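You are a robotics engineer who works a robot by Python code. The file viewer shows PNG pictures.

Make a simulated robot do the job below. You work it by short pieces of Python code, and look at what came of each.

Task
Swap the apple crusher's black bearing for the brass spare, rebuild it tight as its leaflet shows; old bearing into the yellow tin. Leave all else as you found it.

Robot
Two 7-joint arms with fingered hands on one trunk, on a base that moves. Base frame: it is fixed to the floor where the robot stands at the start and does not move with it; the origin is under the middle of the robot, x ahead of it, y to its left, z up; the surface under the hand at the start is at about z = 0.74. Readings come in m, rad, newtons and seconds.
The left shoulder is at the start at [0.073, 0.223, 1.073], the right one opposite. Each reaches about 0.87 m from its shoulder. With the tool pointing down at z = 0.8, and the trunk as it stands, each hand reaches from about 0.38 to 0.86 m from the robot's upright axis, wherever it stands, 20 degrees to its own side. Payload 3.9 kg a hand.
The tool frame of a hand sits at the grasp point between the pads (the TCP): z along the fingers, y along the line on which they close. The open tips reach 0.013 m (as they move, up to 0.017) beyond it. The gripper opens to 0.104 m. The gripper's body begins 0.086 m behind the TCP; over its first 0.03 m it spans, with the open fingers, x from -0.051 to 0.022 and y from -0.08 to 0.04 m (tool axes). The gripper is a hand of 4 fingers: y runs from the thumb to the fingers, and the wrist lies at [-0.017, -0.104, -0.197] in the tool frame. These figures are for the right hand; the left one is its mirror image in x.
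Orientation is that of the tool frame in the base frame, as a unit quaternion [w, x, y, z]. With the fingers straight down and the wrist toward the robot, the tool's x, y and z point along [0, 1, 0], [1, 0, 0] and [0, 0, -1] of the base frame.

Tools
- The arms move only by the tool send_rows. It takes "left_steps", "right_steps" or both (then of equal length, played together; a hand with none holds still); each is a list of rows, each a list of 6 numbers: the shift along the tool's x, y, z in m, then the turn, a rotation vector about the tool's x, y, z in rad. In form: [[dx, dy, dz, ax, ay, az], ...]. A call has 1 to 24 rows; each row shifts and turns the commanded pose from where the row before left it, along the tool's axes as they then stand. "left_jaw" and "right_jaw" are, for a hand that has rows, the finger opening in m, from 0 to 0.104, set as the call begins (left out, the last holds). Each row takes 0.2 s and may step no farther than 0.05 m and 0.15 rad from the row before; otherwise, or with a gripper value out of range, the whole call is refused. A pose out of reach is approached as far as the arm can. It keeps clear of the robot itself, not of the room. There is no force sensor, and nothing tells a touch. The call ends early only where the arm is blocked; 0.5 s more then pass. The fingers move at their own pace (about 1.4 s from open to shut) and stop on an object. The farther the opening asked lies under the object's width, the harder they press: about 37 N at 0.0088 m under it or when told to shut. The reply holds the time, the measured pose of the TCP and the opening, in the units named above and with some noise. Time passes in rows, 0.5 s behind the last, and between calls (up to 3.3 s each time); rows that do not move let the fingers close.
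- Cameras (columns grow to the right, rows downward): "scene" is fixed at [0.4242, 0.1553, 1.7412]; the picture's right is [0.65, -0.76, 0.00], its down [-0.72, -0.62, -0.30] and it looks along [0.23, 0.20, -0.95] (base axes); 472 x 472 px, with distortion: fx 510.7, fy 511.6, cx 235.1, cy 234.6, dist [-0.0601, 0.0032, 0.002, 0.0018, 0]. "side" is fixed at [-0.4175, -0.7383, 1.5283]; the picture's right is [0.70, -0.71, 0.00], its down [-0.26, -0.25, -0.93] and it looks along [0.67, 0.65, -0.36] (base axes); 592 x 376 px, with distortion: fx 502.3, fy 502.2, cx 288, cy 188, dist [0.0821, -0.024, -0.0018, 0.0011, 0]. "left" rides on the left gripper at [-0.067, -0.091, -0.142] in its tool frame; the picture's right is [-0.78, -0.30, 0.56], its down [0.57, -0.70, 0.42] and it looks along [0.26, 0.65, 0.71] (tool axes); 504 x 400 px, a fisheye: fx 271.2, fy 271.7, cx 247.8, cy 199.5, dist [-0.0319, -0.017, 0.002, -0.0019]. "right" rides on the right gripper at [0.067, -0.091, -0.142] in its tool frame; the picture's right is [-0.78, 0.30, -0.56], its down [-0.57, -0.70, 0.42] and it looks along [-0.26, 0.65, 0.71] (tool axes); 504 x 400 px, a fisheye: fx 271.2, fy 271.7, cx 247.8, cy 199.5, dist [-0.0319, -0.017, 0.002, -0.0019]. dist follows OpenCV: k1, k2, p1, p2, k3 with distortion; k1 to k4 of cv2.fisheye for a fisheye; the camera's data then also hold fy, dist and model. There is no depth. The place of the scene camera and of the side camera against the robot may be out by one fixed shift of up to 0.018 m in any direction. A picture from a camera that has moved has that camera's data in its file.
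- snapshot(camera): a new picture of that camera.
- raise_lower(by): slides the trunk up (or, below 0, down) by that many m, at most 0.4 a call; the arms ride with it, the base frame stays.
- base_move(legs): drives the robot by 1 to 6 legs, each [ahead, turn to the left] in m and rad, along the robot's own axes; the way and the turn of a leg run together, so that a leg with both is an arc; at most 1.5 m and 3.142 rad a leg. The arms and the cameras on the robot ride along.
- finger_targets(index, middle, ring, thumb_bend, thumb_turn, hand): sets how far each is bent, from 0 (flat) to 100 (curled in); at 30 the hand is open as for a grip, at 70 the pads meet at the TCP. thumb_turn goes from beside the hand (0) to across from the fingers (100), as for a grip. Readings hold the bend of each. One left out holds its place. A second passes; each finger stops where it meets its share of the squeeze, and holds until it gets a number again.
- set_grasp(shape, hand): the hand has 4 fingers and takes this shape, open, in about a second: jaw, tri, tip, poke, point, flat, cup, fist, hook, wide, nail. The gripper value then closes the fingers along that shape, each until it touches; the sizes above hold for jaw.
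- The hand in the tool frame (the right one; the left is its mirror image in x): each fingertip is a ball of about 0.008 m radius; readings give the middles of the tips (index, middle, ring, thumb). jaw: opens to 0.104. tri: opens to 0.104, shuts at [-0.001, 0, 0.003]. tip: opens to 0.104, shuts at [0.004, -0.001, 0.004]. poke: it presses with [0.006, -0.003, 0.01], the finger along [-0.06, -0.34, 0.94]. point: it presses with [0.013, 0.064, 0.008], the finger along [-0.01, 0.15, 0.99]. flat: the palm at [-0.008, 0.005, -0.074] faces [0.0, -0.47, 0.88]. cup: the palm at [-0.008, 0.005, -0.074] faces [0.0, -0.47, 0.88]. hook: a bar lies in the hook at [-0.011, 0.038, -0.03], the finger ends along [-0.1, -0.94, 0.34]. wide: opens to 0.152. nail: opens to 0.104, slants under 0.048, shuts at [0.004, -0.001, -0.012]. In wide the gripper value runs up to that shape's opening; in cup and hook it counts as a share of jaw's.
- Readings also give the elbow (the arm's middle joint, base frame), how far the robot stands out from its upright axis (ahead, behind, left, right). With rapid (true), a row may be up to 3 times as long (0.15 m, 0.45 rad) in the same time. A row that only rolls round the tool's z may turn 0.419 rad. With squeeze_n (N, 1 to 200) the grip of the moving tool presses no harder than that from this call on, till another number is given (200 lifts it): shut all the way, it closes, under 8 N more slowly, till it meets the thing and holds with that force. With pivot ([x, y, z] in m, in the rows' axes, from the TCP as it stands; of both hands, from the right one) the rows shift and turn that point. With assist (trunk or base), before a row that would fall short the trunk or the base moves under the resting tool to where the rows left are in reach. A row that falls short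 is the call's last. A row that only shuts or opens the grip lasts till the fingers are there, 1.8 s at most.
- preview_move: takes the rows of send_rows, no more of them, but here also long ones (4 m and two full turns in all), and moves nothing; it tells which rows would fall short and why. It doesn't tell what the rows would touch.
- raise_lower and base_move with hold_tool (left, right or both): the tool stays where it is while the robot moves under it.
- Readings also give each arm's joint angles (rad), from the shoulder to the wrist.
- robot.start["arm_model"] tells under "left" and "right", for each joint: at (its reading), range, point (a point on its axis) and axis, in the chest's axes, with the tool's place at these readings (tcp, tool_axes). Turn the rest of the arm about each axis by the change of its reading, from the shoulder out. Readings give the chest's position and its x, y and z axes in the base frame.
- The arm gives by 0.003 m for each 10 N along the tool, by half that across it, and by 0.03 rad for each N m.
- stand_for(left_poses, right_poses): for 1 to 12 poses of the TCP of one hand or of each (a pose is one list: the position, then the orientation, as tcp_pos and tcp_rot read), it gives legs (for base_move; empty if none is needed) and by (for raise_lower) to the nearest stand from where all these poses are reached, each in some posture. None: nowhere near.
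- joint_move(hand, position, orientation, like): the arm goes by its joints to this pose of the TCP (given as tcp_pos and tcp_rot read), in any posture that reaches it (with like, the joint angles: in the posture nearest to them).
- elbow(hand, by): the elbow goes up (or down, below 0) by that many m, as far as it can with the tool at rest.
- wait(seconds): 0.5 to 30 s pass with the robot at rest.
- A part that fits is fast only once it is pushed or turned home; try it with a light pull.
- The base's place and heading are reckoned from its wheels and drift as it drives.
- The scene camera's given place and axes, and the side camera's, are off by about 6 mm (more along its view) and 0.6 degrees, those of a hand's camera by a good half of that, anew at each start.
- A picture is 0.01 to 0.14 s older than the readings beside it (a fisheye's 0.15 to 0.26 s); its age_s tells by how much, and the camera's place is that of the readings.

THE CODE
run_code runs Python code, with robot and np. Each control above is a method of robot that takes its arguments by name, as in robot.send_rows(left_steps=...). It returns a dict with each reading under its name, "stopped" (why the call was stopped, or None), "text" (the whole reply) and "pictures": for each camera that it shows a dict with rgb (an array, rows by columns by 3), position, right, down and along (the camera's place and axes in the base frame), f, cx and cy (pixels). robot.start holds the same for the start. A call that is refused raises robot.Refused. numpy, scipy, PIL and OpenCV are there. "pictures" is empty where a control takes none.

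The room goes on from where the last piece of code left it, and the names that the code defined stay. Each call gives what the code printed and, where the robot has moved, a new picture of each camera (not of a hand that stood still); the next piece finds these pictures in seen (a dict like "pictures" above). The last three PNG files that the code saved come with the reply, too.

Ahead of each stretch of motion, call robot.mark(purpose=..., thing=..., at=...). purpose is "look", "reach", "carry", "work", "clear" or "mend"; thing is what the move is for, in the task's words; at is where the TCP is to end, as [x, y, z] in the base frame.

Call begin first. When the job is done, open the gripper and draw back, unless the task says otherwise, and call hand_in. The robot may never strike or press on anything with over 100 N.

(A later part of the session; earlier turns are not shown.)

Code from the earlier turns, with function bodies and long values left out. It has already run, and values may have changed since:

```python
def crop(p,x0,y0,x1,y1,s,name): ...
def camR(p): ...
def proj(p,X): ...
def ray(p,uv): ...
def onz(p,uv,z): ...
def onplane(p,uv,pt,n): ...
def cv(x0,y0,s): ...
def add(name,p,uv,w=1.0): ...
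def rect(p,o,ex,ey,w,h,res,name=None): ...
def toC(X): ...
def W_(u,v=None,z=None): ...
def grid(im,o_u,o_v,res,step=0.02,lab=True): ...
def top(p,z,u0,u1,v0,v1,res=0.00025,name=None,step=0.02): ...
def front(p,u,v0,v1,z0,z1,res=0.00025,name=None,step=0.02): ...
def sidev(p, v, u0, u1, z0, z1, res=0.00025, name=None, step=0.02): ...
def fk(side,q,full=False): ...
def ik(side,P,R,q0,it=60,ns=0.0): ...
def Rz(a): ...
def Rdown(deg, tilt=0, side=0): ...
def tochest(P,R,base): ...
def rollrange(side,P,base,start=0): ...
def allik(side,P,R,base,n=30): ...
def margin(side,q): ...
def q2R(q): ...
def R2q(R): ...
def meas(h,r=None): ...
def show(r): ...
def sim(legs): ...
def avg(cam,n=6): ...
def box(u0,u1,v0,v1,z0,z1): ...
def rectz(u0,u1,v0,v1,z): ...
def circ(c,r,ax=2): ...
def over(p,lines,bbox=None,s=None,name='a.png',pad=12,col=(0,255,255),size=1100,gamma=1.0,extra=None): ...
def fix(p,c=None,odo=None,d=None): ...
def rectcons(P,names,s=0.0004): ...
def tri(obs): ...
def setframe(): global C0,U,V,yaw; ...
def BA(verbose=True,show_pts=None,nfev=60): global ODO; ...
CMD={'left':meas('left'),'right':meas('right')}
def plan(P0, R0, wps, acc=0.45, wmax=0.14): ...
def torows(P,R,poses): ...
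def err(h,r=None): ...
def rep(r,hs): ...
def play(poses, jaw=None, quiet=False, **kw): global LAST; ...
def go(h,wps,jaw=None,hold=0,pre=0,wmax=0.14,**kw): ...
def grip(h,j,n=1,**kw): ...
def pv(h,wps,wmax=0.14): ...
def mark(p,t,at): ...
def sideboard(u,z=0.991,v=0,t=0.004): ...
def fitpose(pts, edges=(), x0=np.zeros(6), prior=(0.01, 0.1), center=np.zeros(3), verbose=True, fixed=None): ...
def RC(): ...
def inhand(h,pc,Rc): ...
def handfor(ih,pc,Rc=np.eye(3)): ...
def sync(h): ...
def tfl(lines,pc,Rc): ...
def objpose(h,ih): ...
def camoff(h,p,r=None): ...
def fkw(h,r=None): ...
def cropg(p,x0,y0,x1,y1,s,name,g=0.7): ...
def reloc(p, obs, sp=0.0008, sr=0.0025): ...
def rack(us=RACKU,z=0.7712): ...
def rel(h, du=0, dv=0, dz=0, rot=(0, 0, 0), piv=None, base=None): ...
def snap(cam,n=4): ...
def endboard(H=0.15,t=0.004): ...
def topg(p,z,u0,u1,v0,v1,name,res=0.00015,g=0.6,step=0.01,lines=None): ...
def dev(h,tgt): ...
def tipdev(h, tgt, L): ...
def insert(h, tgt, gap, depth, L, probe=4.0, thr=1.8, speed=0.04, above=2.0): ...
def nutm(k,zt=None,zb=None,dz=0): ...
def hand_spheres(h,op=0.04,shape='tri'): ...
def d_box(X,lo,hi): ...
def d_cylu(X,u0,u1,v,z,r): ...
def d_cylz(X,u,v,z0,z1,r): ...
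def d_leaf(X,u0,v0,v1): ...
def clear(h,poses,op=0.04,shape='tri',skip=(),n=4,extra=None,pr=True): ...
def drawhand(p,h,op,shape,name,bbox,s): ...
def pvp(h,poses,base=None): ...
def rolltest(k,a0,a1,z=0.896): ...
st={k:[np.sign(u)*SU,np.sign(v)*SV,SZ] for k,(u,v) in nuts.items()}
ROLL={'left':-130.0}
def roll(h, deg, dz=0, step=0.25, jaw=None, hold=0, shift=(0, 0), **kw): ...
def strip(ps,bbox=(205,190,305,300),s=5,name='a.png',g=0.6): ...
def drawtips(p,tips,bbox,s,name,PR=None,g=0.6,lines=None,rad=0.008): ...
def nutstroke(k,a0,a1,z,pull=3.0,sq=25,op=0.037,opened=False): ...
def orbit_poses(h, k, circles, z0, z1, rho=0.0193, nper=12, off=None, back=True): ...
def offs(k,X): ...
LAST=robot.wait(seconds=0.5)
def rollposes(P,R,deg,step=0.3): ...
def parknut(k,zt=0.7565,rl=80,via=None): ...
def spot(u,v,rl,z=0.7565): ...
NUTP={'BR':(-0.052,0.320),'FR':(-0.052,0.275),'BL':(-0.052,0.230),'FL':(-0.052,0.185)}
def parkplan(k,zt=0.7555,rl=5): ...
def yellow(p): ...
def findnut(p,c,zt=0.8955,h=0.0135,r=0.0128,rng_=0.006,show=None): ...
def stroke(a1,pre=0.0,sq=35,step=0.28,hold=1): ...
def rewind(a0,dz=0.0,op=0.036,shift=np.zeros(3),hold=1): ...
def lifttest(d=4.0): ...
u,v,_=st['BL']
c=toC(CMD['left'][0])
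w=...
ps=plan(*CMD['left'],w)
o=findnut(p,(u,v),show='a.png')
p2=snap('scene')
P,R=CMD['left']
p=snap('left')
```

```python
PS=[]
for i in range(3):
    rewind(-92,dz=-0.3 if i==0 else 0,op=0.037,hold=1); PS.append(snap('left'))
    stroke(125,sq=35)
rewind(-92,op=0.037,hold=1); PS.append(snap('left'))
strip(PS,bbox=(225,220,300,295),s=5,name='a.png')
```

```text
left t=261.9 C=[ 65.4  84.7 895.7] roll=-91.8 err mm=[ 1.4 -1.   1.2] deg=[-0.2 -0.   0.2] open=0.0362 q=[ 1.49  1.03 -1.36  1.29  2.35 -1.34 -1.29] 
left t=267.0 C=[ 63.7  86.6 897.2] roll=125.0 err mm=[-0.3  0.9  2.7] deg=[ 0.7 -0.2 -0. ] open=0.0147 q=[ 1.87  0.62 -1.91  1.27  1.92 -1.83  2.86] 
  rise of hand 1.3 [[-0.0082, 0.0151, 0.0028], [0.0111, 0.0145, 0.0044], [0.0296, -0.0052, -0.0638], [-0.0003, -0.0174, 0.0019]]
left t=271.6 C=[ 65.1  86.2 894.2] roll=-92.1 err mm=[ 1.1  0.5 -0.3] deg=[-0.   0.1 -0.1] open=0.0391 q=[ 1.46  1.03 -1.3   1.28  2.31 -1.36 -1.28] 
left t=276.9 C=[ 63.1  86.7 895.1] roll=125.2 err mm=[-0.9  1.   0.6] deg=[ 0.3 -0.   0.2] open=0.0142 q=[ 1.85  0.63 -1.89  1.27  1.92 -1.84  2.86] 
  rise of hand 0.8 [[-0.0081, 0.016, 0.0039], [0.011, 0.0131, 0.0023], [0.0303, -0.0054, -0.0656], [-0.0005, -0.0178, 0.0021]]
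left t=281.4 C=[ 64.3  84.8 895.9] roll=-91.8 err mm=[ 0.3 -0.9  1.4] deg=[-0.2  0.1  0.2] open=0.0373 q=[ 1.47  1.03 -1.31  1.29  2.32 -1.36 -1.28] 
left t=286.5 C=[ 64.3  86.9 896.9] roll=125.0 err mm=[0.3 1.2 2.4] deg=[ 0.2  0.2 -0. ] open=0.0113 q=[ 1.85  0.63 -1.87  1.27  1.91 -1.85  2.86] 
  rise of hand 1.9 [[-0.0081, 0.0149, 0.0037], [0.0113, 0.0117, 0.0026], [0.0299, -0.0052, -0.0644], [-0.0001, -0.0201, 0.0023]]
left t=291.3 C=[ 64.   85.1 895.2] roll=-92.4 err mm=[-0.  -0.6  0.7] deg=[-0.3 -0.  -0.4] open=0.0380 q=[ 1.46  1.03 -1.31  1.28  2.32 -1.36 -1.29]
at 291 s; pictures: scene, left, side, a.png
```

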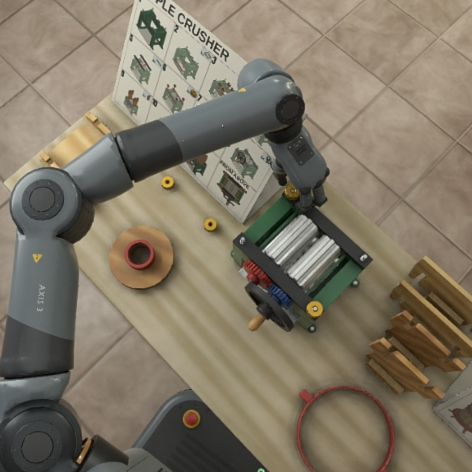

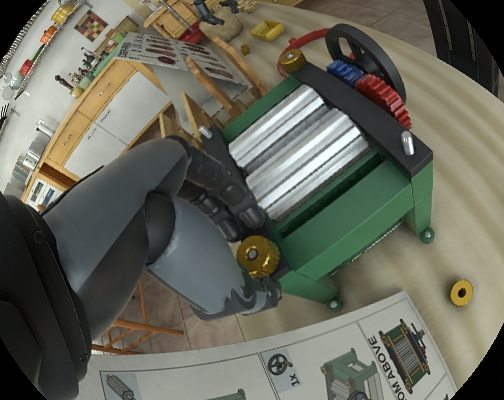

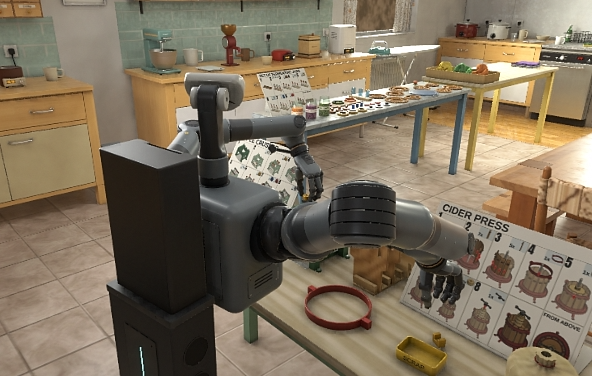

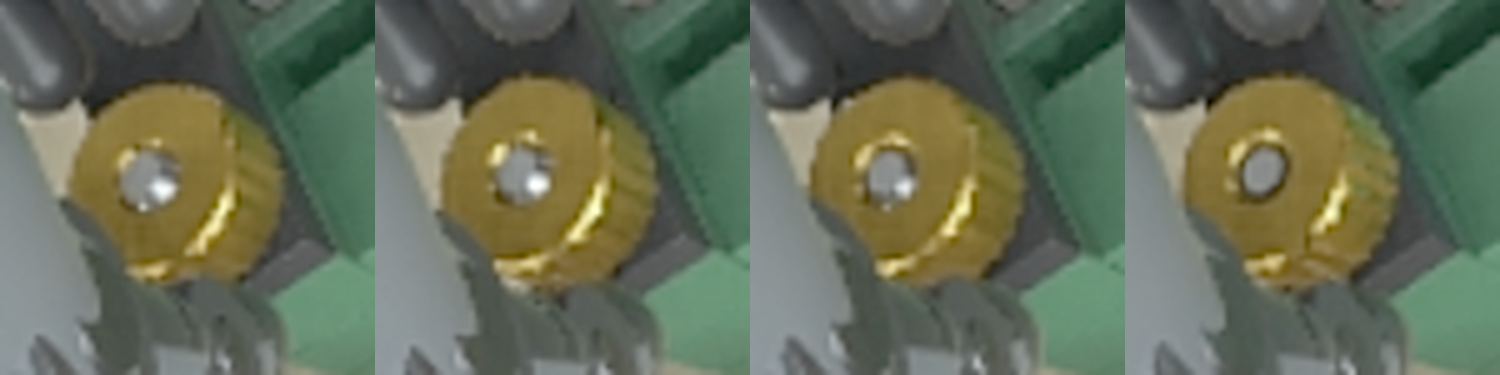

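```python
PS=[]
stroke(125,pre=0.8,sq=32)
rewind(-92,op=0.037,hold=1); PS.append(snap('left'))
stroke(125,pre=0.8,sq=32)
rewind(-92,dz=-0.3,op=0.037,hold=1); PS.append(snap('left'))
stroke(125,pre=2.5,sq=32); PS.append(snap('left'))
free=lifttest(4.0); print(free); PS.append(snap('left'))
strip(PS,bbox=(220,215,300,295),s=5,name='a.png')
```

```text
left t=296.6 C=[ 63.5  86.9 897. ] roll=125.1 err mm=[-0.5  1.2  1.7] deg=[ 0.3 -0.5  0.1] open=0.0133 q=[ 1.84  0.64 -1.87  1.29  1.9  -1.85  2.88] 
  rise of hand 1.8 [[-0.0075, 0.0147, 0.0037], [0.0111, 0.0126, 0.0037], [0.03, -0.0046, -0.0643], [0.0009, -0.0186, 0.002]]
left t=300.9 C=[ 64.7  85.1 895.3] roll=-92.2 err mm=[ 0.7 -0.6 -0. ] deg=[-0.3 -0.2 -0.2] open=0.0385 q=[ 1.44  1.03 -1.28  1.3   2.3  -1.36 -1.27] 
left t=307.4 C=[ 65.1  87.1 896.5] roll=125.1 err mm=[1.1 1.4 0.4] deg=[ 0.4 -0.4  0.1] open=0.0137 q=[ 1.85  0.64 -1.87  1.28  1.9  -1.85  2.87] 
  rise of hand 1.7 [[-0.0077, 0.0138, 0.0045], [0.0111, 0.0146, 0.003], [0.0299, -0.0052, -0.0645], [0.0012, -0.0186, 0.0019]]
left t=311.9 C=[ 64.8  85.  895.9] roll=-91.9 err mm=[ 0.8 -0.7  0.1] deg=[-0.1 -0.1  0.1] open=0.0396 q=[ 1.47  1.03 -1.32  1.29  2.32 -1.35 -1.28] 
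left t=317.5 C=[ 64.6  86.  897.8] roll=124.8 err mm=[ 0.6  0.3 -0.5] deg=[ 0.  -0.1 -0.2] open=0.0136 q=[ 1.87  0.63 -1.9   1.27  1.93 -1.84  2.85] 
  rise of hand 2.2 [[-0.0076, 0.0159, 0.0035], [0.0112, 0.0119, 0.003], [0.0301, -0.0051, -0.0643], [-0.0008, -0.0171, 0.0018]]
  lift test 4.2 of 4.0
True
at 318 s; pictures: scene, left, side, a.png
```

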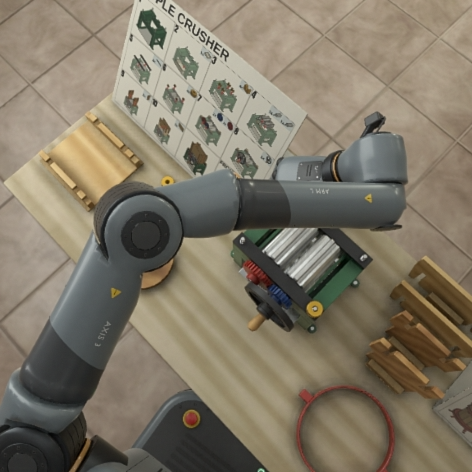

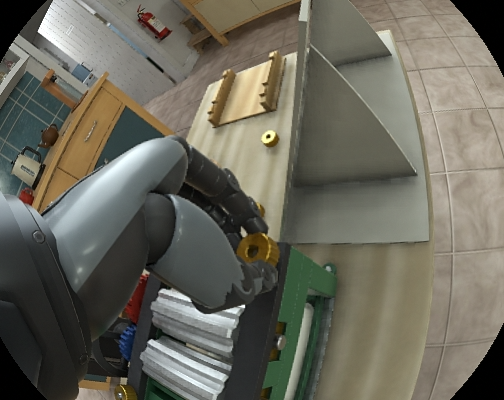

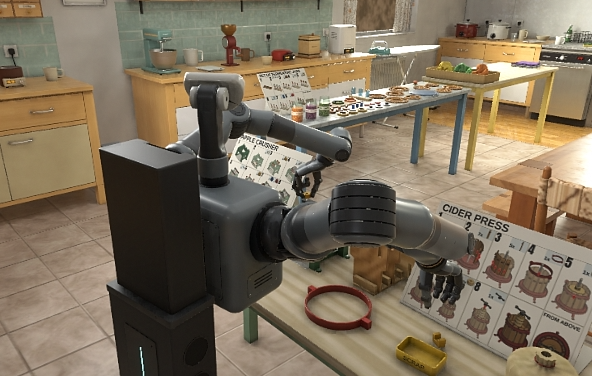

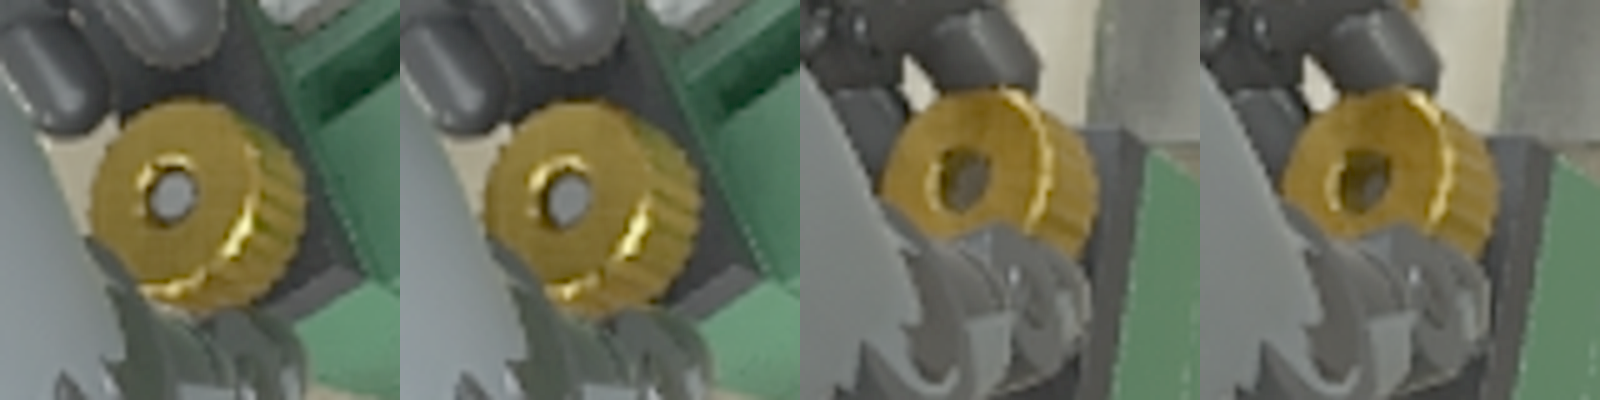

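```python
NUTP['FL']=(-0.0565,0.1831); NUTP['BL']=(-0.056,0.228); NUTP['FR']=(-0.056,0.272)
u,v=NUTP['BL']; c=toC(CMD['left'][0])
w=[(W_(c[0],c[1],0.918),None,0.03,0.003),(W_(c[0]-0.01,c[1],0.945),None,0.15,0.02),(W_(-0.04,0.11,0.95),Rdown(70),0.22,0.04),(W_(u-0.015,v-0.01,0.91),Rdown(5),0.22,0.05),(W_(u,v,0.80),Rdown(5),0.2,0.02),(W_(u,v,0.767),None,0.1,0.002),(W_(u,v,0.7592),None,0.02)]
ps=plan(*CMD['left'],w); clear('left',ps[4:],0.026,skip=['table']); clear('left',ps[-1:],0.038,skip=['table']); pv('left',w)
```

```text
clear: leaf 19mm(row 20, z-4) | disc 50mm(row 20, z-22) | barF 51mm(row 7, z3) | barB 53mm(row 0, z3)
clear: leaf 13mm(row 0, z4) | disc 46mm(row 0, z-22) | barF 68mm(row 0, z-150) | frame 74mm(row 0, z-150)
25 rows: every row is in reach
left fingertips at the last pose, as now bent (base frame): [[0.65, 0.442, 0.755], [0.646, 0.461, 0.755], [0.629, 0.48, 0.823], [0.616, 0.449, 0.757]]
at 318 s; pictures: scene, side
```

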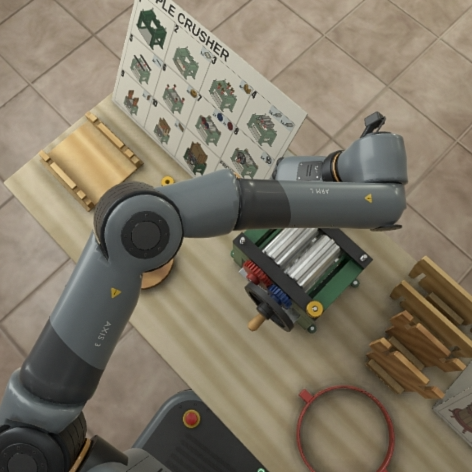

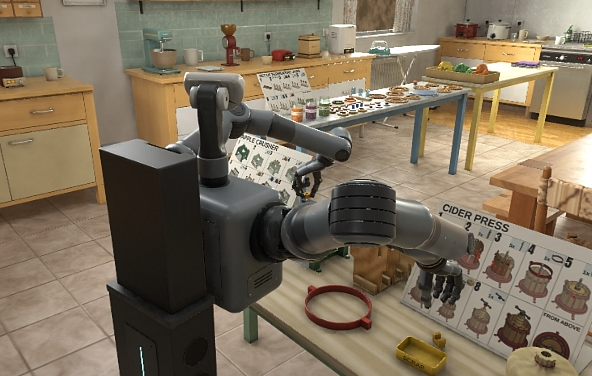

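```python
mark('carry','back-left thumb nut',W_(u,v,0.7592))
go('left',w,hold=1,wmax=0.2,rapid=True); ROLL['left']=5
p0=snap('left')
mark('clear','back-left thumb nut',W_(u,v,0.7592))
r=grip('left',0.037); print(r['left_fingertips'])
p=snap('left'); print(findnut(p,(u,v),zt=0.7596)); strip([p0,p],bbox=(205,200,315,310),s=5)
```

```text
left t=322.7 C=[-54.6 227.3 759.2] roll=4.9 err mm=[ 1.4 -0.7  0. ] deg=[-0.   0.2 -0.1] open=0.0138 q=[ 1.51  1.7  -2.16  2.15  0.51 -0.46  1.4 ] 
left t=324.1 C=[-54.5 227.2 759.4] roll=4.9 err mm=[ 1.5 -0.8  0.2] deg=[-0.   0.2 -0.1] open=0.0372 q=[ 1.52  1.7  -2.16  2.15  0.52 -0.46  1.4 ] 
[[-0.0092, 0.0266, 0.0045], [0.0106, 0.0273, 0.0053], [0.0299, -0.0057, -0.055], [-0.0001, -0.0281, 0.0029]]
(array([-0.0581,  0.2231,  0.7596]), np.float64(0.6958755254745483))
at 324 s; pictures: scene, left, side, a.png
```

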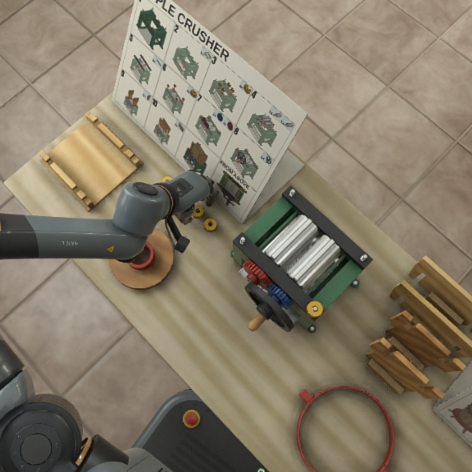

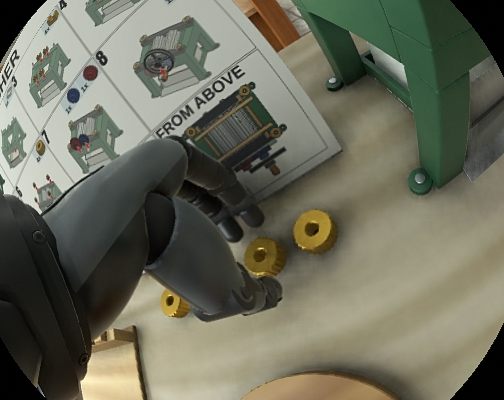

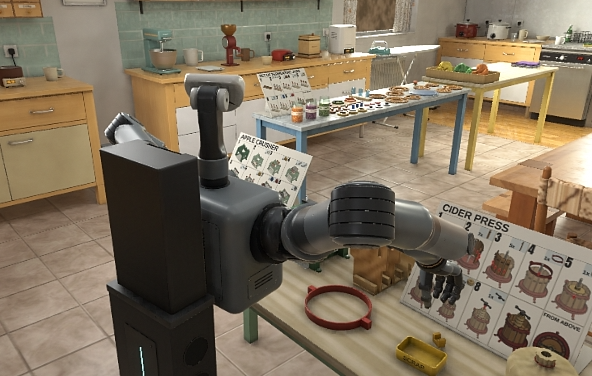

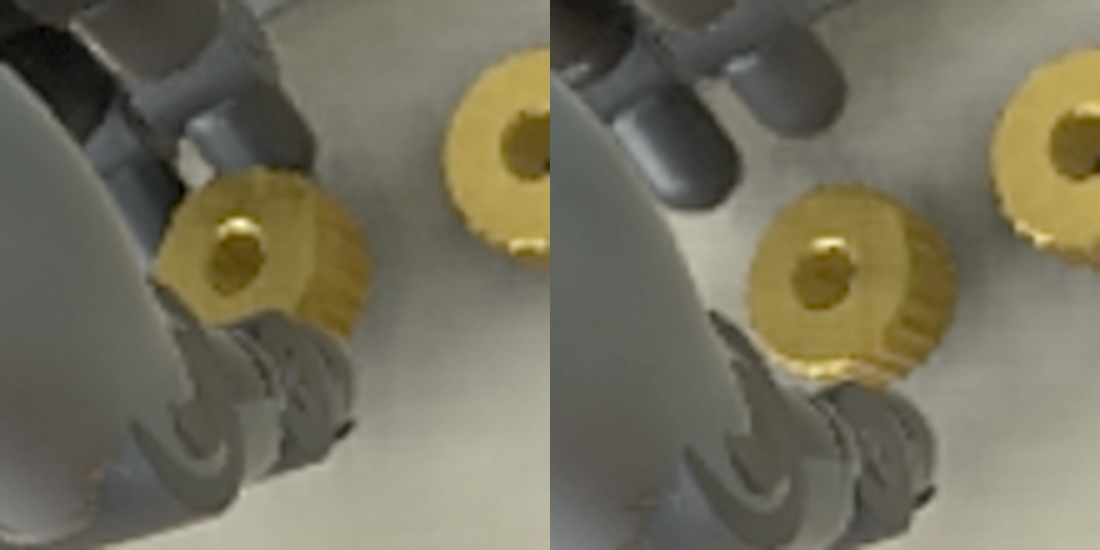

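```python
NUTP['BL']=(-0.0581,0.2231); NUTP['FR']=(-0.056,0.271)
u,v,_=st['FR']
for rl in range(-210,111,20):
    print(rl,end=' '); clear('left',[(W_(u,v,0.8945),Rdown(rl))],0.037,skip=['table','barF'],n=3)
c=toC(CMD['left'][0])
w=[(W_(c[0]-0.002,c[1],0.80),None,0.12,0.02),(W_(-0.07,0.20,0.93),Rdown(-5),0.22,0.04),(W_(-0.06,0.06,0.975),Rdown(-100),0.22,0.04),(W_(u,v+0.02,0.965),Rdown(-190),0.2,0.02),(W_(u,v,0.935),Rdown(-200),0.12,0.01),(W_(u,v,0.910),None,0.06)]
ps=plan(*CMD['left'],w); clear('left',ps[1:],0.037,skip=['table']); pv('left',w)
```

```text
-210 clear: wheel 4mm(row 0, z-4) | blue 13mm(row 0, z4) | frame 18mm(row 0, z4)
-190 clear: wheel 3mm(row 0, z-12) | frame 18mm(row 0, z3) | blue 20mm(row 0, z4)
-170 clear: wheel 5mm(row 0, z-4) | frame 18mm(row 0, z3) | rollR 26mm(row 0, z3)
-150 clear: wheel 11mm(row 0, z4) | rollR 18mm(row 0, z3) | frame 18mm(row 0, z3)
-130 clear: rollR 12mm(row 0, z3) | frame 18mm(row 0, z3) | wheel 20mm(row 0, z4)
-110 clear: rollR 9mm(row 0, z3) | frame 18mm(row 0, z3) | blue 22mm(row 0, z3)
-90 clear: rollR 13mm(row 0, z3) | blue 15mm(row 0, z3) | frame 18mm(row 0, z3)
-70 clear: blue 11mm(row 0, z3) | frame 18mm(row 0, z3) | wheel 19mm(row 0, z-22)
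-50 clear: wheel 10mm(row 0, z-22) | blue 14mm(row 0, z3) | frame 18mm(row 0, z4)
-30 clear: wheel 6mm(row 0, z-14) | frame 17mm(row 0, z4) | blue 20mm(row 0, z3)
-10 clear: wheel 7mm(row 0, z-5) | frame 17mm(row 0, z4) | rollR 24mm(row 0, z4)
10 clear: wheel 12mm(row 0, z3) | rollR 16mm(row 0, z4) | frame 17mm(row 0, z4)
30 clear: rollR 10mm(row 0, z4) | frame 17mm(row 0, z4) | wheel 20mm(row 0, z3)
50 clear: rollR 7mm(row 0, z4) | wheel 17mm(row 0, z-35) | frame 17mm(row 0, z4)
70 clear: rollR 11mm(row 0, z4) | blue 12mm(row 0, z4) | wheel 14mm(row 0, z-35)
90 clear: rollR 8mm(row 0, z4) | blue 9mm(row 0, z4) | frame 17mm(row 0, z4)
110 clear: wheel 8mm(row 0, z-20) | rollR 12mm(row 0, z4) | blue 13mm(row 0, z4)
clear: wheel 10mm(row 30, z-4) | barF 18mm(row 30, z4) | blue 26mm(row 30, z4) | frame 34mm(row 30, z3)
32 rows: every row is in reach
left fingertips at the last pose, as now bent (base frame): [[0.579, 0.158, 0.905], [0.571, 0.14, 0.905], [0.594, 0.108, 0.964], [0.626, 0.127, 0.907]]
at 324 s; pictures: scene, side
```

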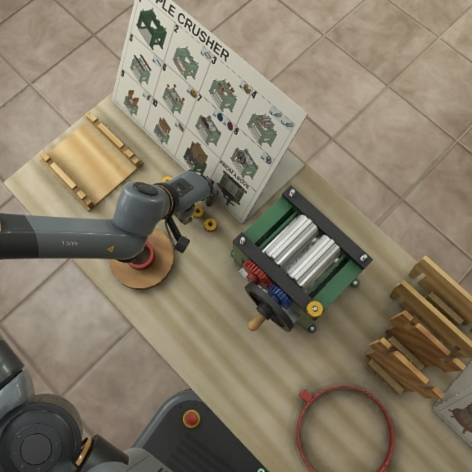

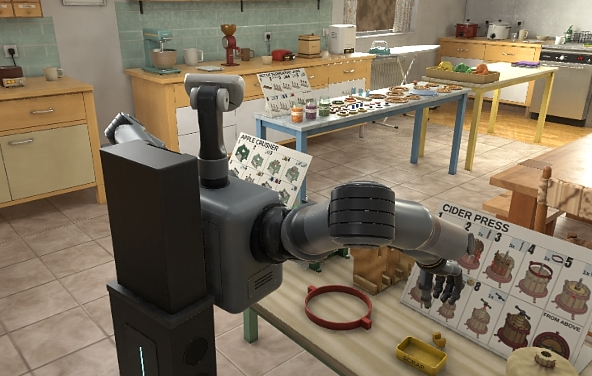

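```python
mark('reach','front-right thumb nut',W_(u,v,0.8945))
go('left',w,hold=1,jaw=0.035,wmax=0.2,rapid=True); ROLL['left']=-200
p=snap('left'); o=findnut(p,(u,v),show='a.png'); print(o)
P,R=W_(u,v,0.8948),Rdown(-200)
for a1 in (90,100,110,120):
    r=pvp('left',[(P,R)]+rollposes(P,R,a1+200,0.3)); print(a1,r['text'][:300].split('\n')[0])
p2=snap('scene'); print([(k,findnut(p2,NUTP[k],zt=0.7596)[0].round(4)) for k in ('FL','BL','BR')])
```

```text
left t=330.1 C=[-63.5 -87.2 910.4] roll=160.1 err mm=[ 0.3 -1.5  0.4] deg=[-0.1  0.1  0.1] open=0.0354 q=[ 1.8   0.61 -1.52  1.55  2.33 -1.88 -2.36] 
a.png left cv(228,216,8)
(array([-0.0651, -0.0859,  0.8955]), np.float64(0.7563236951828003))
90 every row is in reach
100 every row is in reach
110 every row is in reach
120 every row is in reach
[('FL', array([-0.0505,  0.1891,  0.7596])), ('BL', array([-0.0521,  0.2291,  0.7596])), ('BR', array([-0.0572,  0.3149,  0.7596]))]
at 330 s; pictures: scene, left, side, a.png
```

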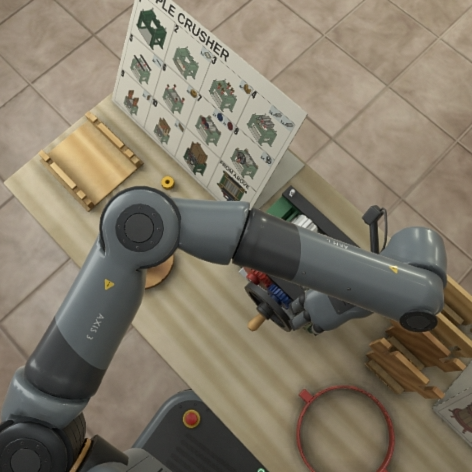

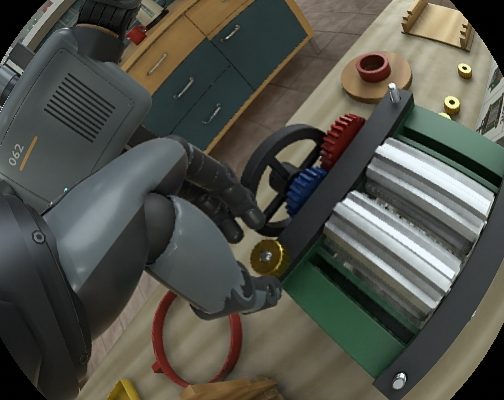

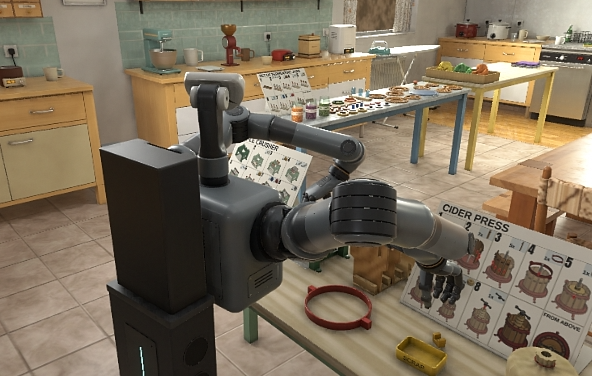

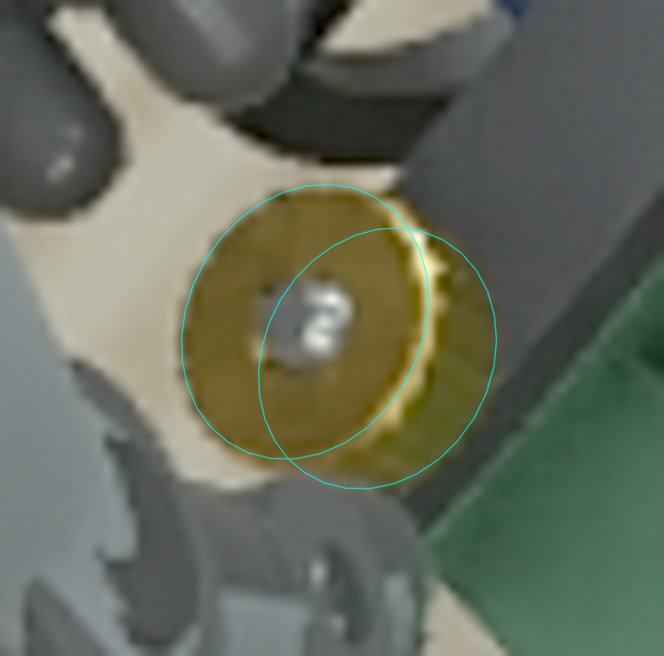

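```python
go('left',[(W_(u-0.0005,v+0.0003,0.8950),Rdown(-200),0.04)])
mark('work','front-right thumb nut',CMD['left'][0])
PS=[]
stroke(100,sq=35); PS.append(snap('left'))
rewind(-200,op=0.036,hold=1); PS.append(snap('left'))
stroke(100,sq=35); PS.append(snap('left'))
rewind(-200,op=0.036,hold=1); PS.append(snap('left'))
strip(PS,bbox=(220,215,300,295),s=5,name='a.png')
```

```text
left t=330.9 C=[-63.7 -86.  894.6] roll=160.1 err mm=[ 0.6 -0.6 -0.4] deg=[-0.1  0.1  0.1] open=0.0354 q=[ 1.78  0.6  -1.52  1.56  2.3  -1.86 -2.36] 
left t=337.6 C=[-64.6 -85.3 896.1] roll=100.1 err mm=[-0.3  0.1  1.1] deg=[ 0.5 -0.3  0.1] open=0.0142 q=[ 2.27  0.48 -1.96  1.87  2.16 -1.55  3.01] 
  rise of hand 1.5 [[-0.0078, 0.0159, 0.0042], [0.0109, 0.0124, 0.0035], [0.03, -0.0048, -0.0637], [-0.0001, -0.0172, 0.0018]]
left t=343.7 C=[-63.4 -85.3 895.8] roll=160.1 err mm=[0.9 0.1 0.8] deg=[0.  0.3 0.1] open=0.0361 q=[ 1.75  0.6  -1.48  1.56  2.28 -1.9  -2.34] 
left t=350.8 C=[-64.5 -85.8 896.6] roll=99.6 err mm=[-0.2 -0.4  1.6] deg=[-0.1 -0.  -0.4] open=0.0154 q=[ 2.26  0.49 -1.95  1.87  2.15 -1.55  3.01] 
  rise of hand 0.9 [[-0.0078, 0.0177, 0.0031], [0.0114, 0.0145, 0.0028], [0.0295, -0.0047, -0.0651], [0.0006, -0.0155, 0.0018]]
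left t=356.7 C=[-63.7 -85.  895.7] roll=160.1 err mm=[0.6 0.4 0.7] deg=[-0.2 -0.1  0.1] open=0.0381 q=[ 1.72  0.61 -1.46  1.57  2.26 -1.9  -2.32]
at 357 s; pictures: scene, left, side, a.png
```

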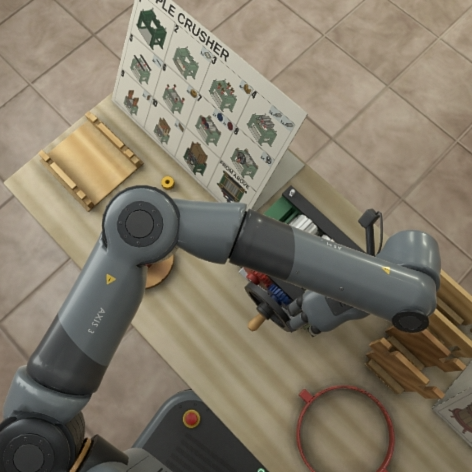

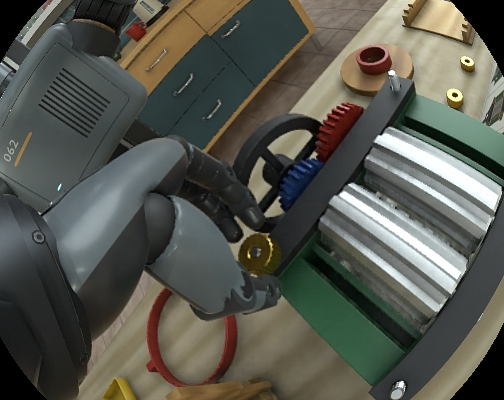

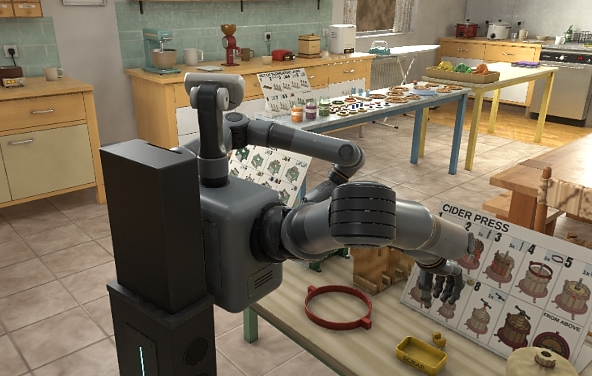

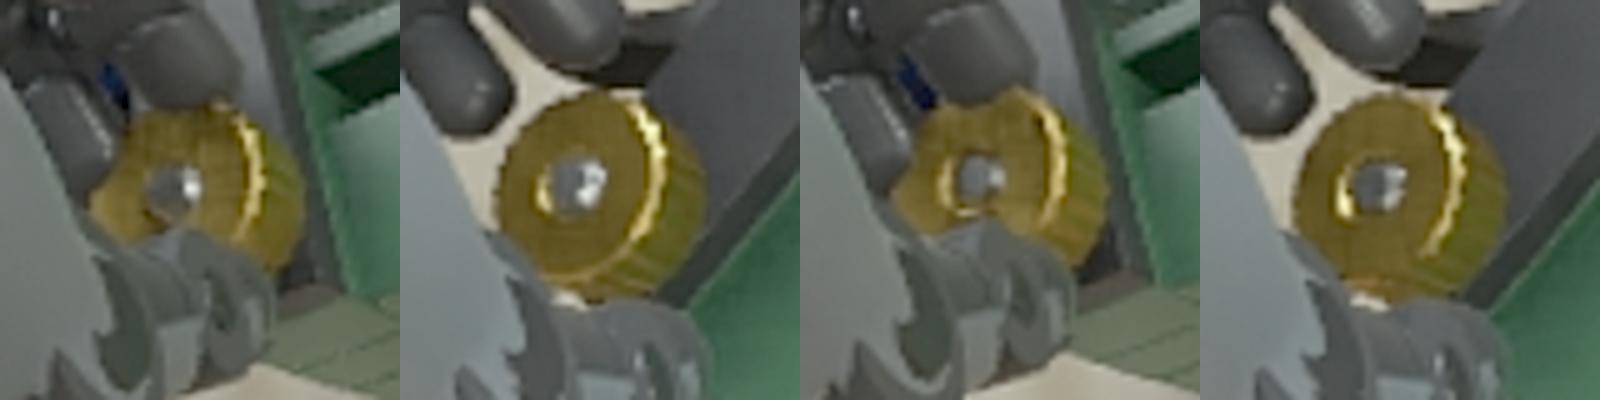

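```python
PS=[]
stroke(97,pre=0.6,sq=32)
rewind(-205,op=0.036,hold=1); PS.append(snap('left'))
stroke(97,pre=0.6,sq=32)
rewind(-205,dz=-0.4,op=0.036,hold=1); PS.append(snap('left'))
stroke(97,pre=2.5,sq=32); PS.append(snap('left'))
free=lifttest(4.0); print(free); PS.append(snap('left'))
strip(PS,bbox=(220,215,300,295),s=5,name='a.png')
```

```text
left t=363.8 C=[-63.7 -85.8 895.7] roll=96.9 err mm=[ 0.6 -0.4  0.1] deg=[ 0.4 -0.1 -0.1] open=0.0166 q=[ 2.22  0.52 -1.91  1.9   2.08 -1.59  3.01] 
  rise of hand 0.1 [[-0.0082, 0.016, 0.0026], [0.0113, 0.0151, 0.0036], [0.0299, -0.0045, -0.0642], [0.0, -0.0172, 0.0021]]
left t=370.0 C=[-64.1 -85.4 895.4] roll=154.8 err mm=[ 0.2 -0.  -0.2] deg=[-0.2  0.1 -0.2] open=0.0384 q=[ 1.76  0.59 -1.5   1.58  2.25 -1.9  -2.41] 
left t=377.4 C=[-64.9 -86.4 896.4] roll=96.8 err mm=[-0.6 -1.   0.2] deg=[-0.1 -0.2 -0.2] open=0.0165 q=[ 2.22  0.53 -1.91  1.9   2.07 -1.59  3.01] 
  rise of hand 1.2 [[-0.0077, 0.0169, 0.0029], [0.0116, 0.0139, 0.0028], [0.03, -0.0044, -0.0656], [0.0016, -0.017, 0.0021]]
left t=383.5 C=[-64.6 -86.4 896. ] roll=154.9 err mm=[-0.3 -1.   0.2] deg=[ 0.1  0.1 -0.1] open=0.0375 q=[ 1.76  0.59 -1.5   1.58  2.26 -1.9  -2.41] 
left t=390.6 C=[-65.4 -84.4 898.1] roll=96.8 err mm=[-1.1  1.  -0.2] deg=[-0.2 -0.3 -0.2] open=0.0136 q=[ 2.22  0.54 -1.9   1.91  2.07 -1.59  3.01] 
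  rise of hand 2.1 [[-0.0082, 0.0162, 0.004], [0.0105, 0.013, 0.0037], [0.0302, -0.0033, -0.0651], [0.0009, -0.0166, 0.0016]]
  lift test 2.9 of 4.0
True
at 391 s; pictures: scene, left, side, a.png
```

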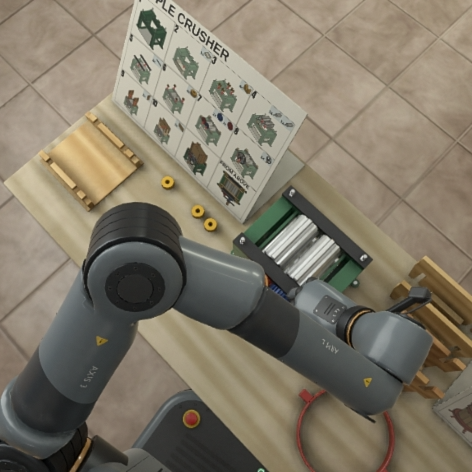

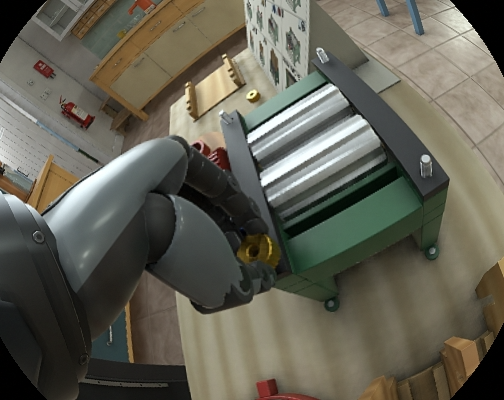

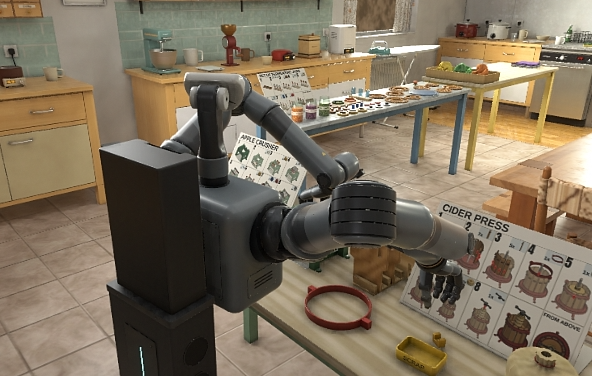

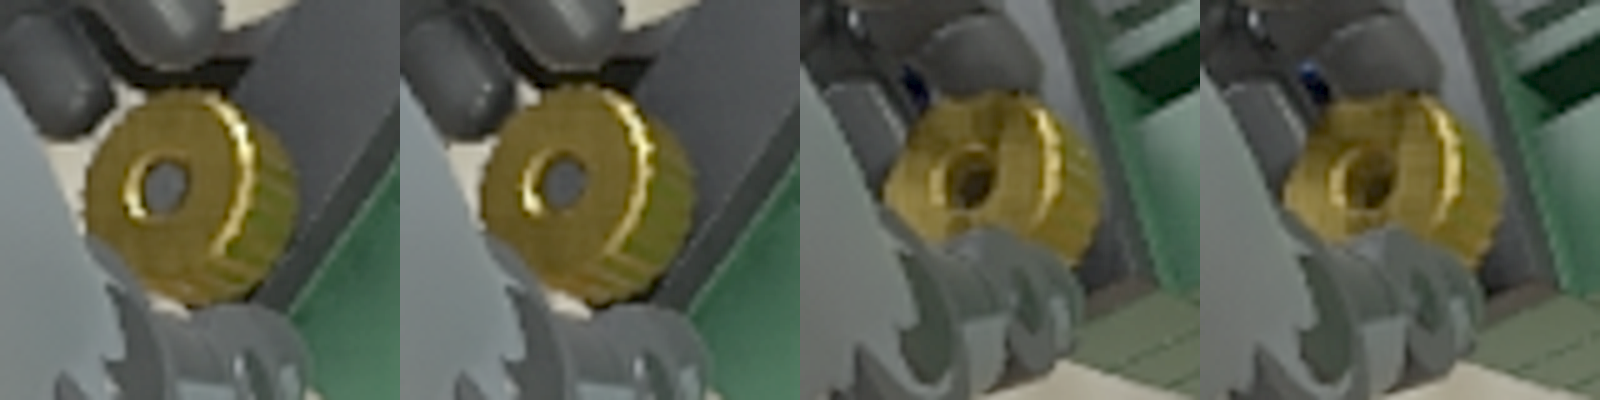

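```python
u,v=NUTP['FR']
mark('carry','front-right thumb nut',W_(u,v,0.7592))
c=toC(CMD['left'][0])
go('left',[(*rel('left',dz=6),0.025)])
e=err('left')[0]
if e[2]>-1.8:
    w=[(W_(c[0],c[1],0.92),None,0.04,0.003),(W_(c[0]+0.003,c[1],0.955),None,0.15,0.02),(W_(-0.05,0.10,0.96),Rdown(50),0.23,0.05),(W_(u-0.015,v-0.015,0.91),Rdown(5),0.23,0.05),(W_(u,v,0.80),Rdown(5),0.2,0.02),(W_(u,v,0.767),None,0.1,0.002),(W_(u,v,0.7590),None,0.02)]
    ps=plan(*CMD['left'],w); o=clear('left',ps[3:],0.026,skip=['table']); r=pv('left',w)
    if o[0][0]>0.008 and 'every row' in r['text']:
        go('left',w,hold=1,wmax=0.2,rapid=True); ROLL['left']=5
        p0=snap('left'); strip([p0],bbox=(205,200,315,310),s=5)
```

```text
left t=391.8 C=[-64.5 -84.7 907.4] roll=96.7 err mm=[-0.2  0.7 -0.9] deg=[-0.1 -0.2 -0.3] open=0.0137 q=[ 2.22  0.55 -1.9   1.9   2.08 -1.61  3.  ] 
clear: leaf 18mm(row 16, z-4) | wheel 41mm(row 0, z4) | red 51mm(row 1, z4) | disc 52mm(row 16, z-22)
20 rows: every row is in reach
left fingertips at the last pose, as now bent (base frame): [[0.655, 0.485, 0.755], [0.652, 0.504, 0.756], [0.635, 0.523, 0.824], [0.622, 0.494, 0.757]]
Traceback (most recent call last):
  File "code109", line 9, in <module>
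    if o[0][0]>0.008 and 'every row' in r['text']:
       ^^^^^^^^^^^^^
TypeError: '>' not supported between instances of 'str' and 'float'
at 392 s; pictures: scene, left, side
```

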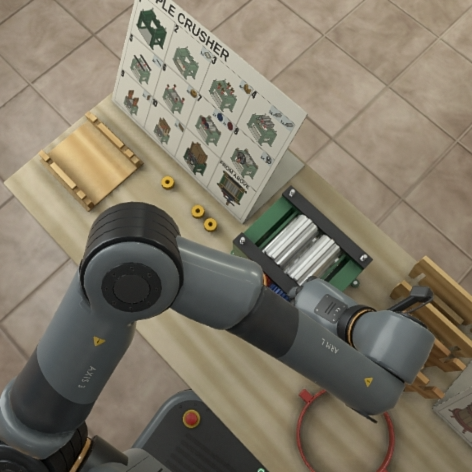

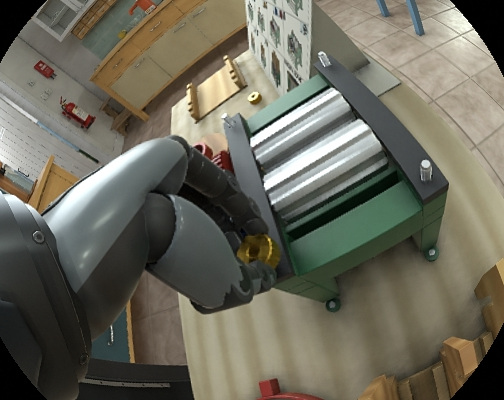

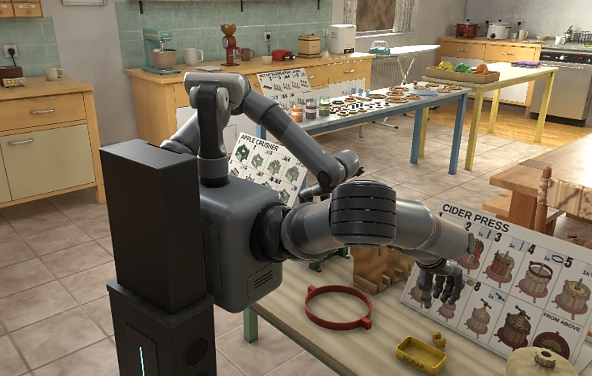

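```python
go('left',w,hold=1,wmax=0.2,rapid=True); ROLL['left']=5
p0=snap('left')
mark('clear','front-right thumb nut',W_(u,v,0.7592))
r=grip('left',0.037); print(r['left_fingertips'])
p=snap('left'); print(findnut(p,(u,v),zt=0.7596)); strip([p0,p],bbox=(205,200,315,310),s=5)
S5=snap('scene',6)
```

```text
left t=395.5 C=[-53.2 271.6 759. ] roll=4.9 err mm=[2.8 0.6 0. ] deg=[ 0.3  0.  -0.1] open=0.0147 q=[ 1.51  1.73 -2.17  2.07  0.59 -0.37  1.27] 
left t=396.9 C=[-54.7 272.  759.8] roll=4.9 err mm=[1.3 1.  0.8] deg=[ 0.2 -0.1 -0.1] open=0.0372 q=[ 1.51  1.73 -2.17  2.07  0.6  -0.37  1.27] 
[[-0.0096, 0.0253, 0.0044], [0.0114, 0.0259, 0.0041], [0.0304, -0.0069, -0.0548], [0.0005, -0.029, 0.0029]]
(array([-0.0572,  0.2674,  0.7596]), np.float64(0.7111334204673767))
at 397 s; pictures: scene, left, side, a.png
```

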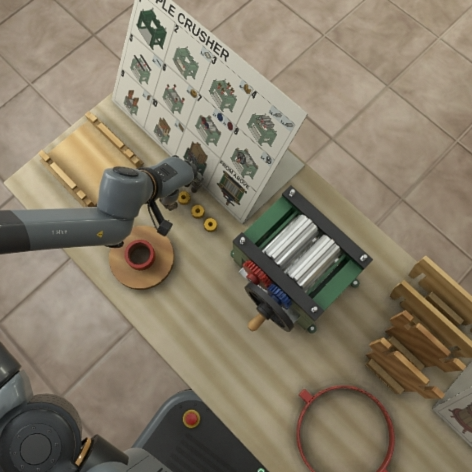

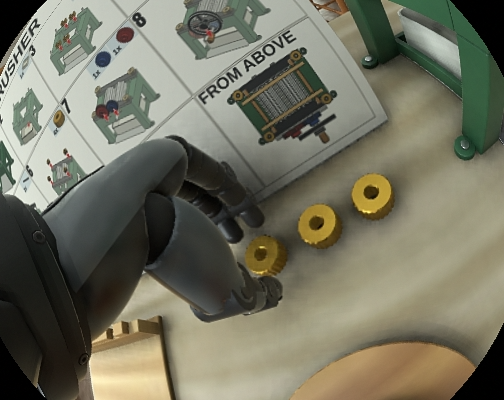

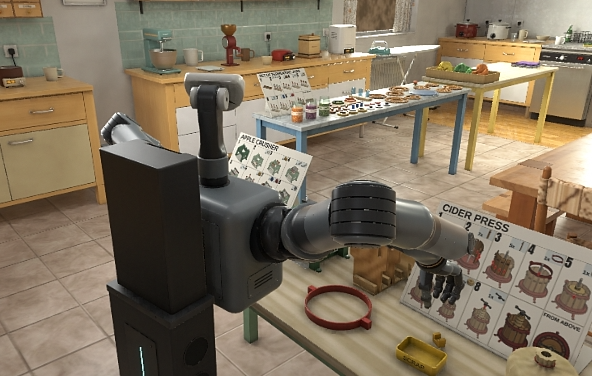

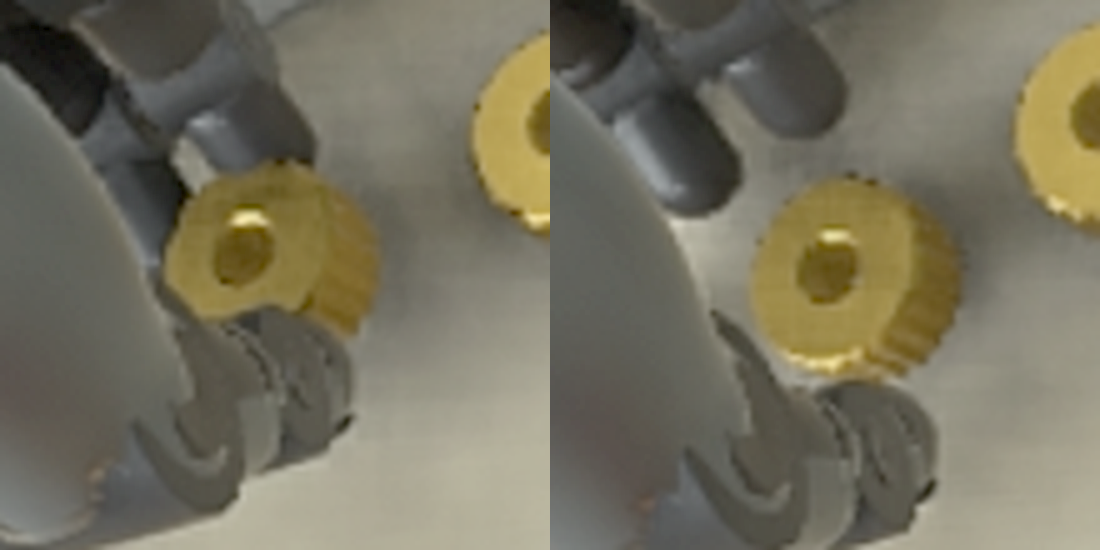

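```python
NUTP['FR']=(-0.0572,0.2674)
print([(k,findnut(p,NUTP[k],zt=0.7596)[0].round(4)) for k in ('FL','BL')])
for vv in (0.066,0.068,0.070,0.072):
    for op in (0.036,0.02):
        print(vv,op,end=' '); clear('left',[(W_(-0.064,vv,0.8795),Rdown(0))],op,skip=['table','barF'],n=4)
for vv in (0.060,0.062,0.064,0.068):
    print('B',vv,end=' '); clear('left',[(W_(0.064,vv,0.8795),Rdown(0))],0.036,skip=['table','barB'],n=4)
c=toC(CMD['left'][0])
w=[(W_(c[0]-0.002,c[1],0.80),None,0.12,0.02),(W_(-0.068,0.19,0.925),Rdown(0),0.22,0.05),(W_(-0.064,0.072,0.93),None,0.2,0.015),(W_(-0.064,0.070,0.903),None,0.06)]
ps=plan(*CMD['left'],w); clear('left',ps[1:],0.037,skip=['table']); pv('left',w)
```

```text
[('FL', array([-0.0591,  0.1867,  0.7596])), ('BL', array([-0.0575,  0.2255,  0.7596]))]
0.066 0.036 clear: rollL -3mm(row 0, z4) | red 0mm(row 0, z3) | frame 2mm(row 0, z4) | wheel 33mm(row 0, z3)
0.066 0.02 clear: rollL -3mm(row 0, z4) | red 0mm(row 0, z3) | frame 2mm(row 0, z4) | wheel 36mm(row 0, z-5)
0.068 0.036 clear: rollL -1mm(row 0, z4) | red 2mm(row 0, z3) | frame 2mm(row 0, z4) | wheel 35mm(row 0, z3)
0.068 0.02 clear: rollL -1mm(row 0, z4) | red 2mm(row 0, z3) | frame 2mm(row 0, z4) | wheel 38mm(row 0, z-5)
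0.07 0.036 clear: rollL 1mm(row 0, z4) | frame 2mm(row 0, z4) | red 4mm(row 0, z3) | wheel 37mm(row 0, z3)
0.07 0.02 clear: rollL 1mm(row 0, z4) | frame 2mm(row 0, z4) | red 4mm(row 0, z3) | wheel 39mm(row 0, z-5)
0.072 0.036 clear: frame 2mm(row 0, z4) | rollL 3mm(row 0, z4) | red 6mm(row 0, z3) | wheel 39mm(row 0, z3)
0.072 0.02 clear: frame 2mm(row 0, z4) | rollL 3mm(row 0, z4) | red 6mm(row 0, z3) | wheel 41mm(row 0, z-5)
B 0.06 clear: rollL 0mm(row 0, z3) | frame 3mm(row 0, z3) | leaf 30mm(row 0, z-55) | rollR 53mm(row 0, z3)
B 0.062 clear: rollL 2mm(row 0, z3) | frame 3mm(row 0, z3) | leaf 28mm(row 0, z-55) | rollR 55mm(row 0, z3)
B 0.064 clear: frame 3mm(row 0, z3) | rollL 4mm(row 0, z3) | leaf 26mm(row 0, z-55) | rollR 57mm(row 0, z3)
B 0.068 clear: frame 3mm(row 0, z3) | rollL 8mm(row 0, z3) | leaf 22mm(row 0, z-55) | rollR 61mm(row 0, z3)
clear: rollL 14mm(row 9, z4) | barF 15mm(row 9, z4) | red 15mm(row 9, z3) | frame 26mm(row 9, z4)
11 rows: every row is in reach
left fingertips at the last pose, as now bent (base frame): [[0.639, 0.283, 0.899], [0.64, 0.303, 0.899], [0.609, 0.324, 0.958], [0.586, 0.296, 0.9]]
at 397 s; pictures: scene, side
```

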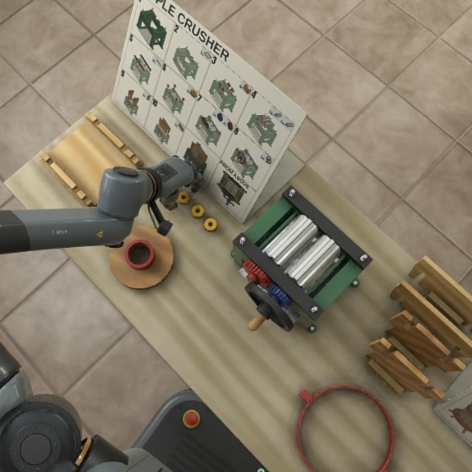

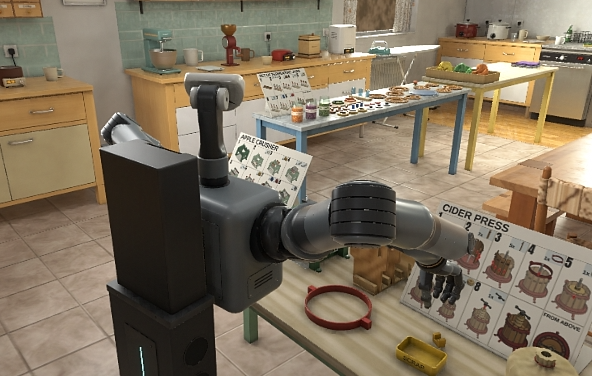

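```python
mark('reach','front bar',W_(-0.064,0.070,0.8795))
go('left',w,hold=2,jaw=0.037); ROLL['left']=0
p=snap('left'); Lb0=p
over(p,box(-0.0753,-0.0523,-0.098,0.098,0.870,0.882)+circ([-0.0638,0.0857,0.897],0.003)+circ([-0.0638,-0.0857,0.897],0.003),name='a.png',gamma=0.6,pad=40)
print(LAST['left_elbow'] if 'left_elbow' in LAST else LAST.keys())
```

```text
left t=399.7 C=[-64.6  70.2 903.6] roll=-0.1 err mm=[-0.6  0.2  0.6] deg=[ 0.1 -0.1 -0.1] open=0.0376 q=[ 2.26  1.6  -2.42  2.51  0.92 -0.79  1.4 ] 
a.png left cv(196,78,3)
[0.2754, 0.55, 1.2248]
at 400 s; pictures: scene, left, side, a.png
```

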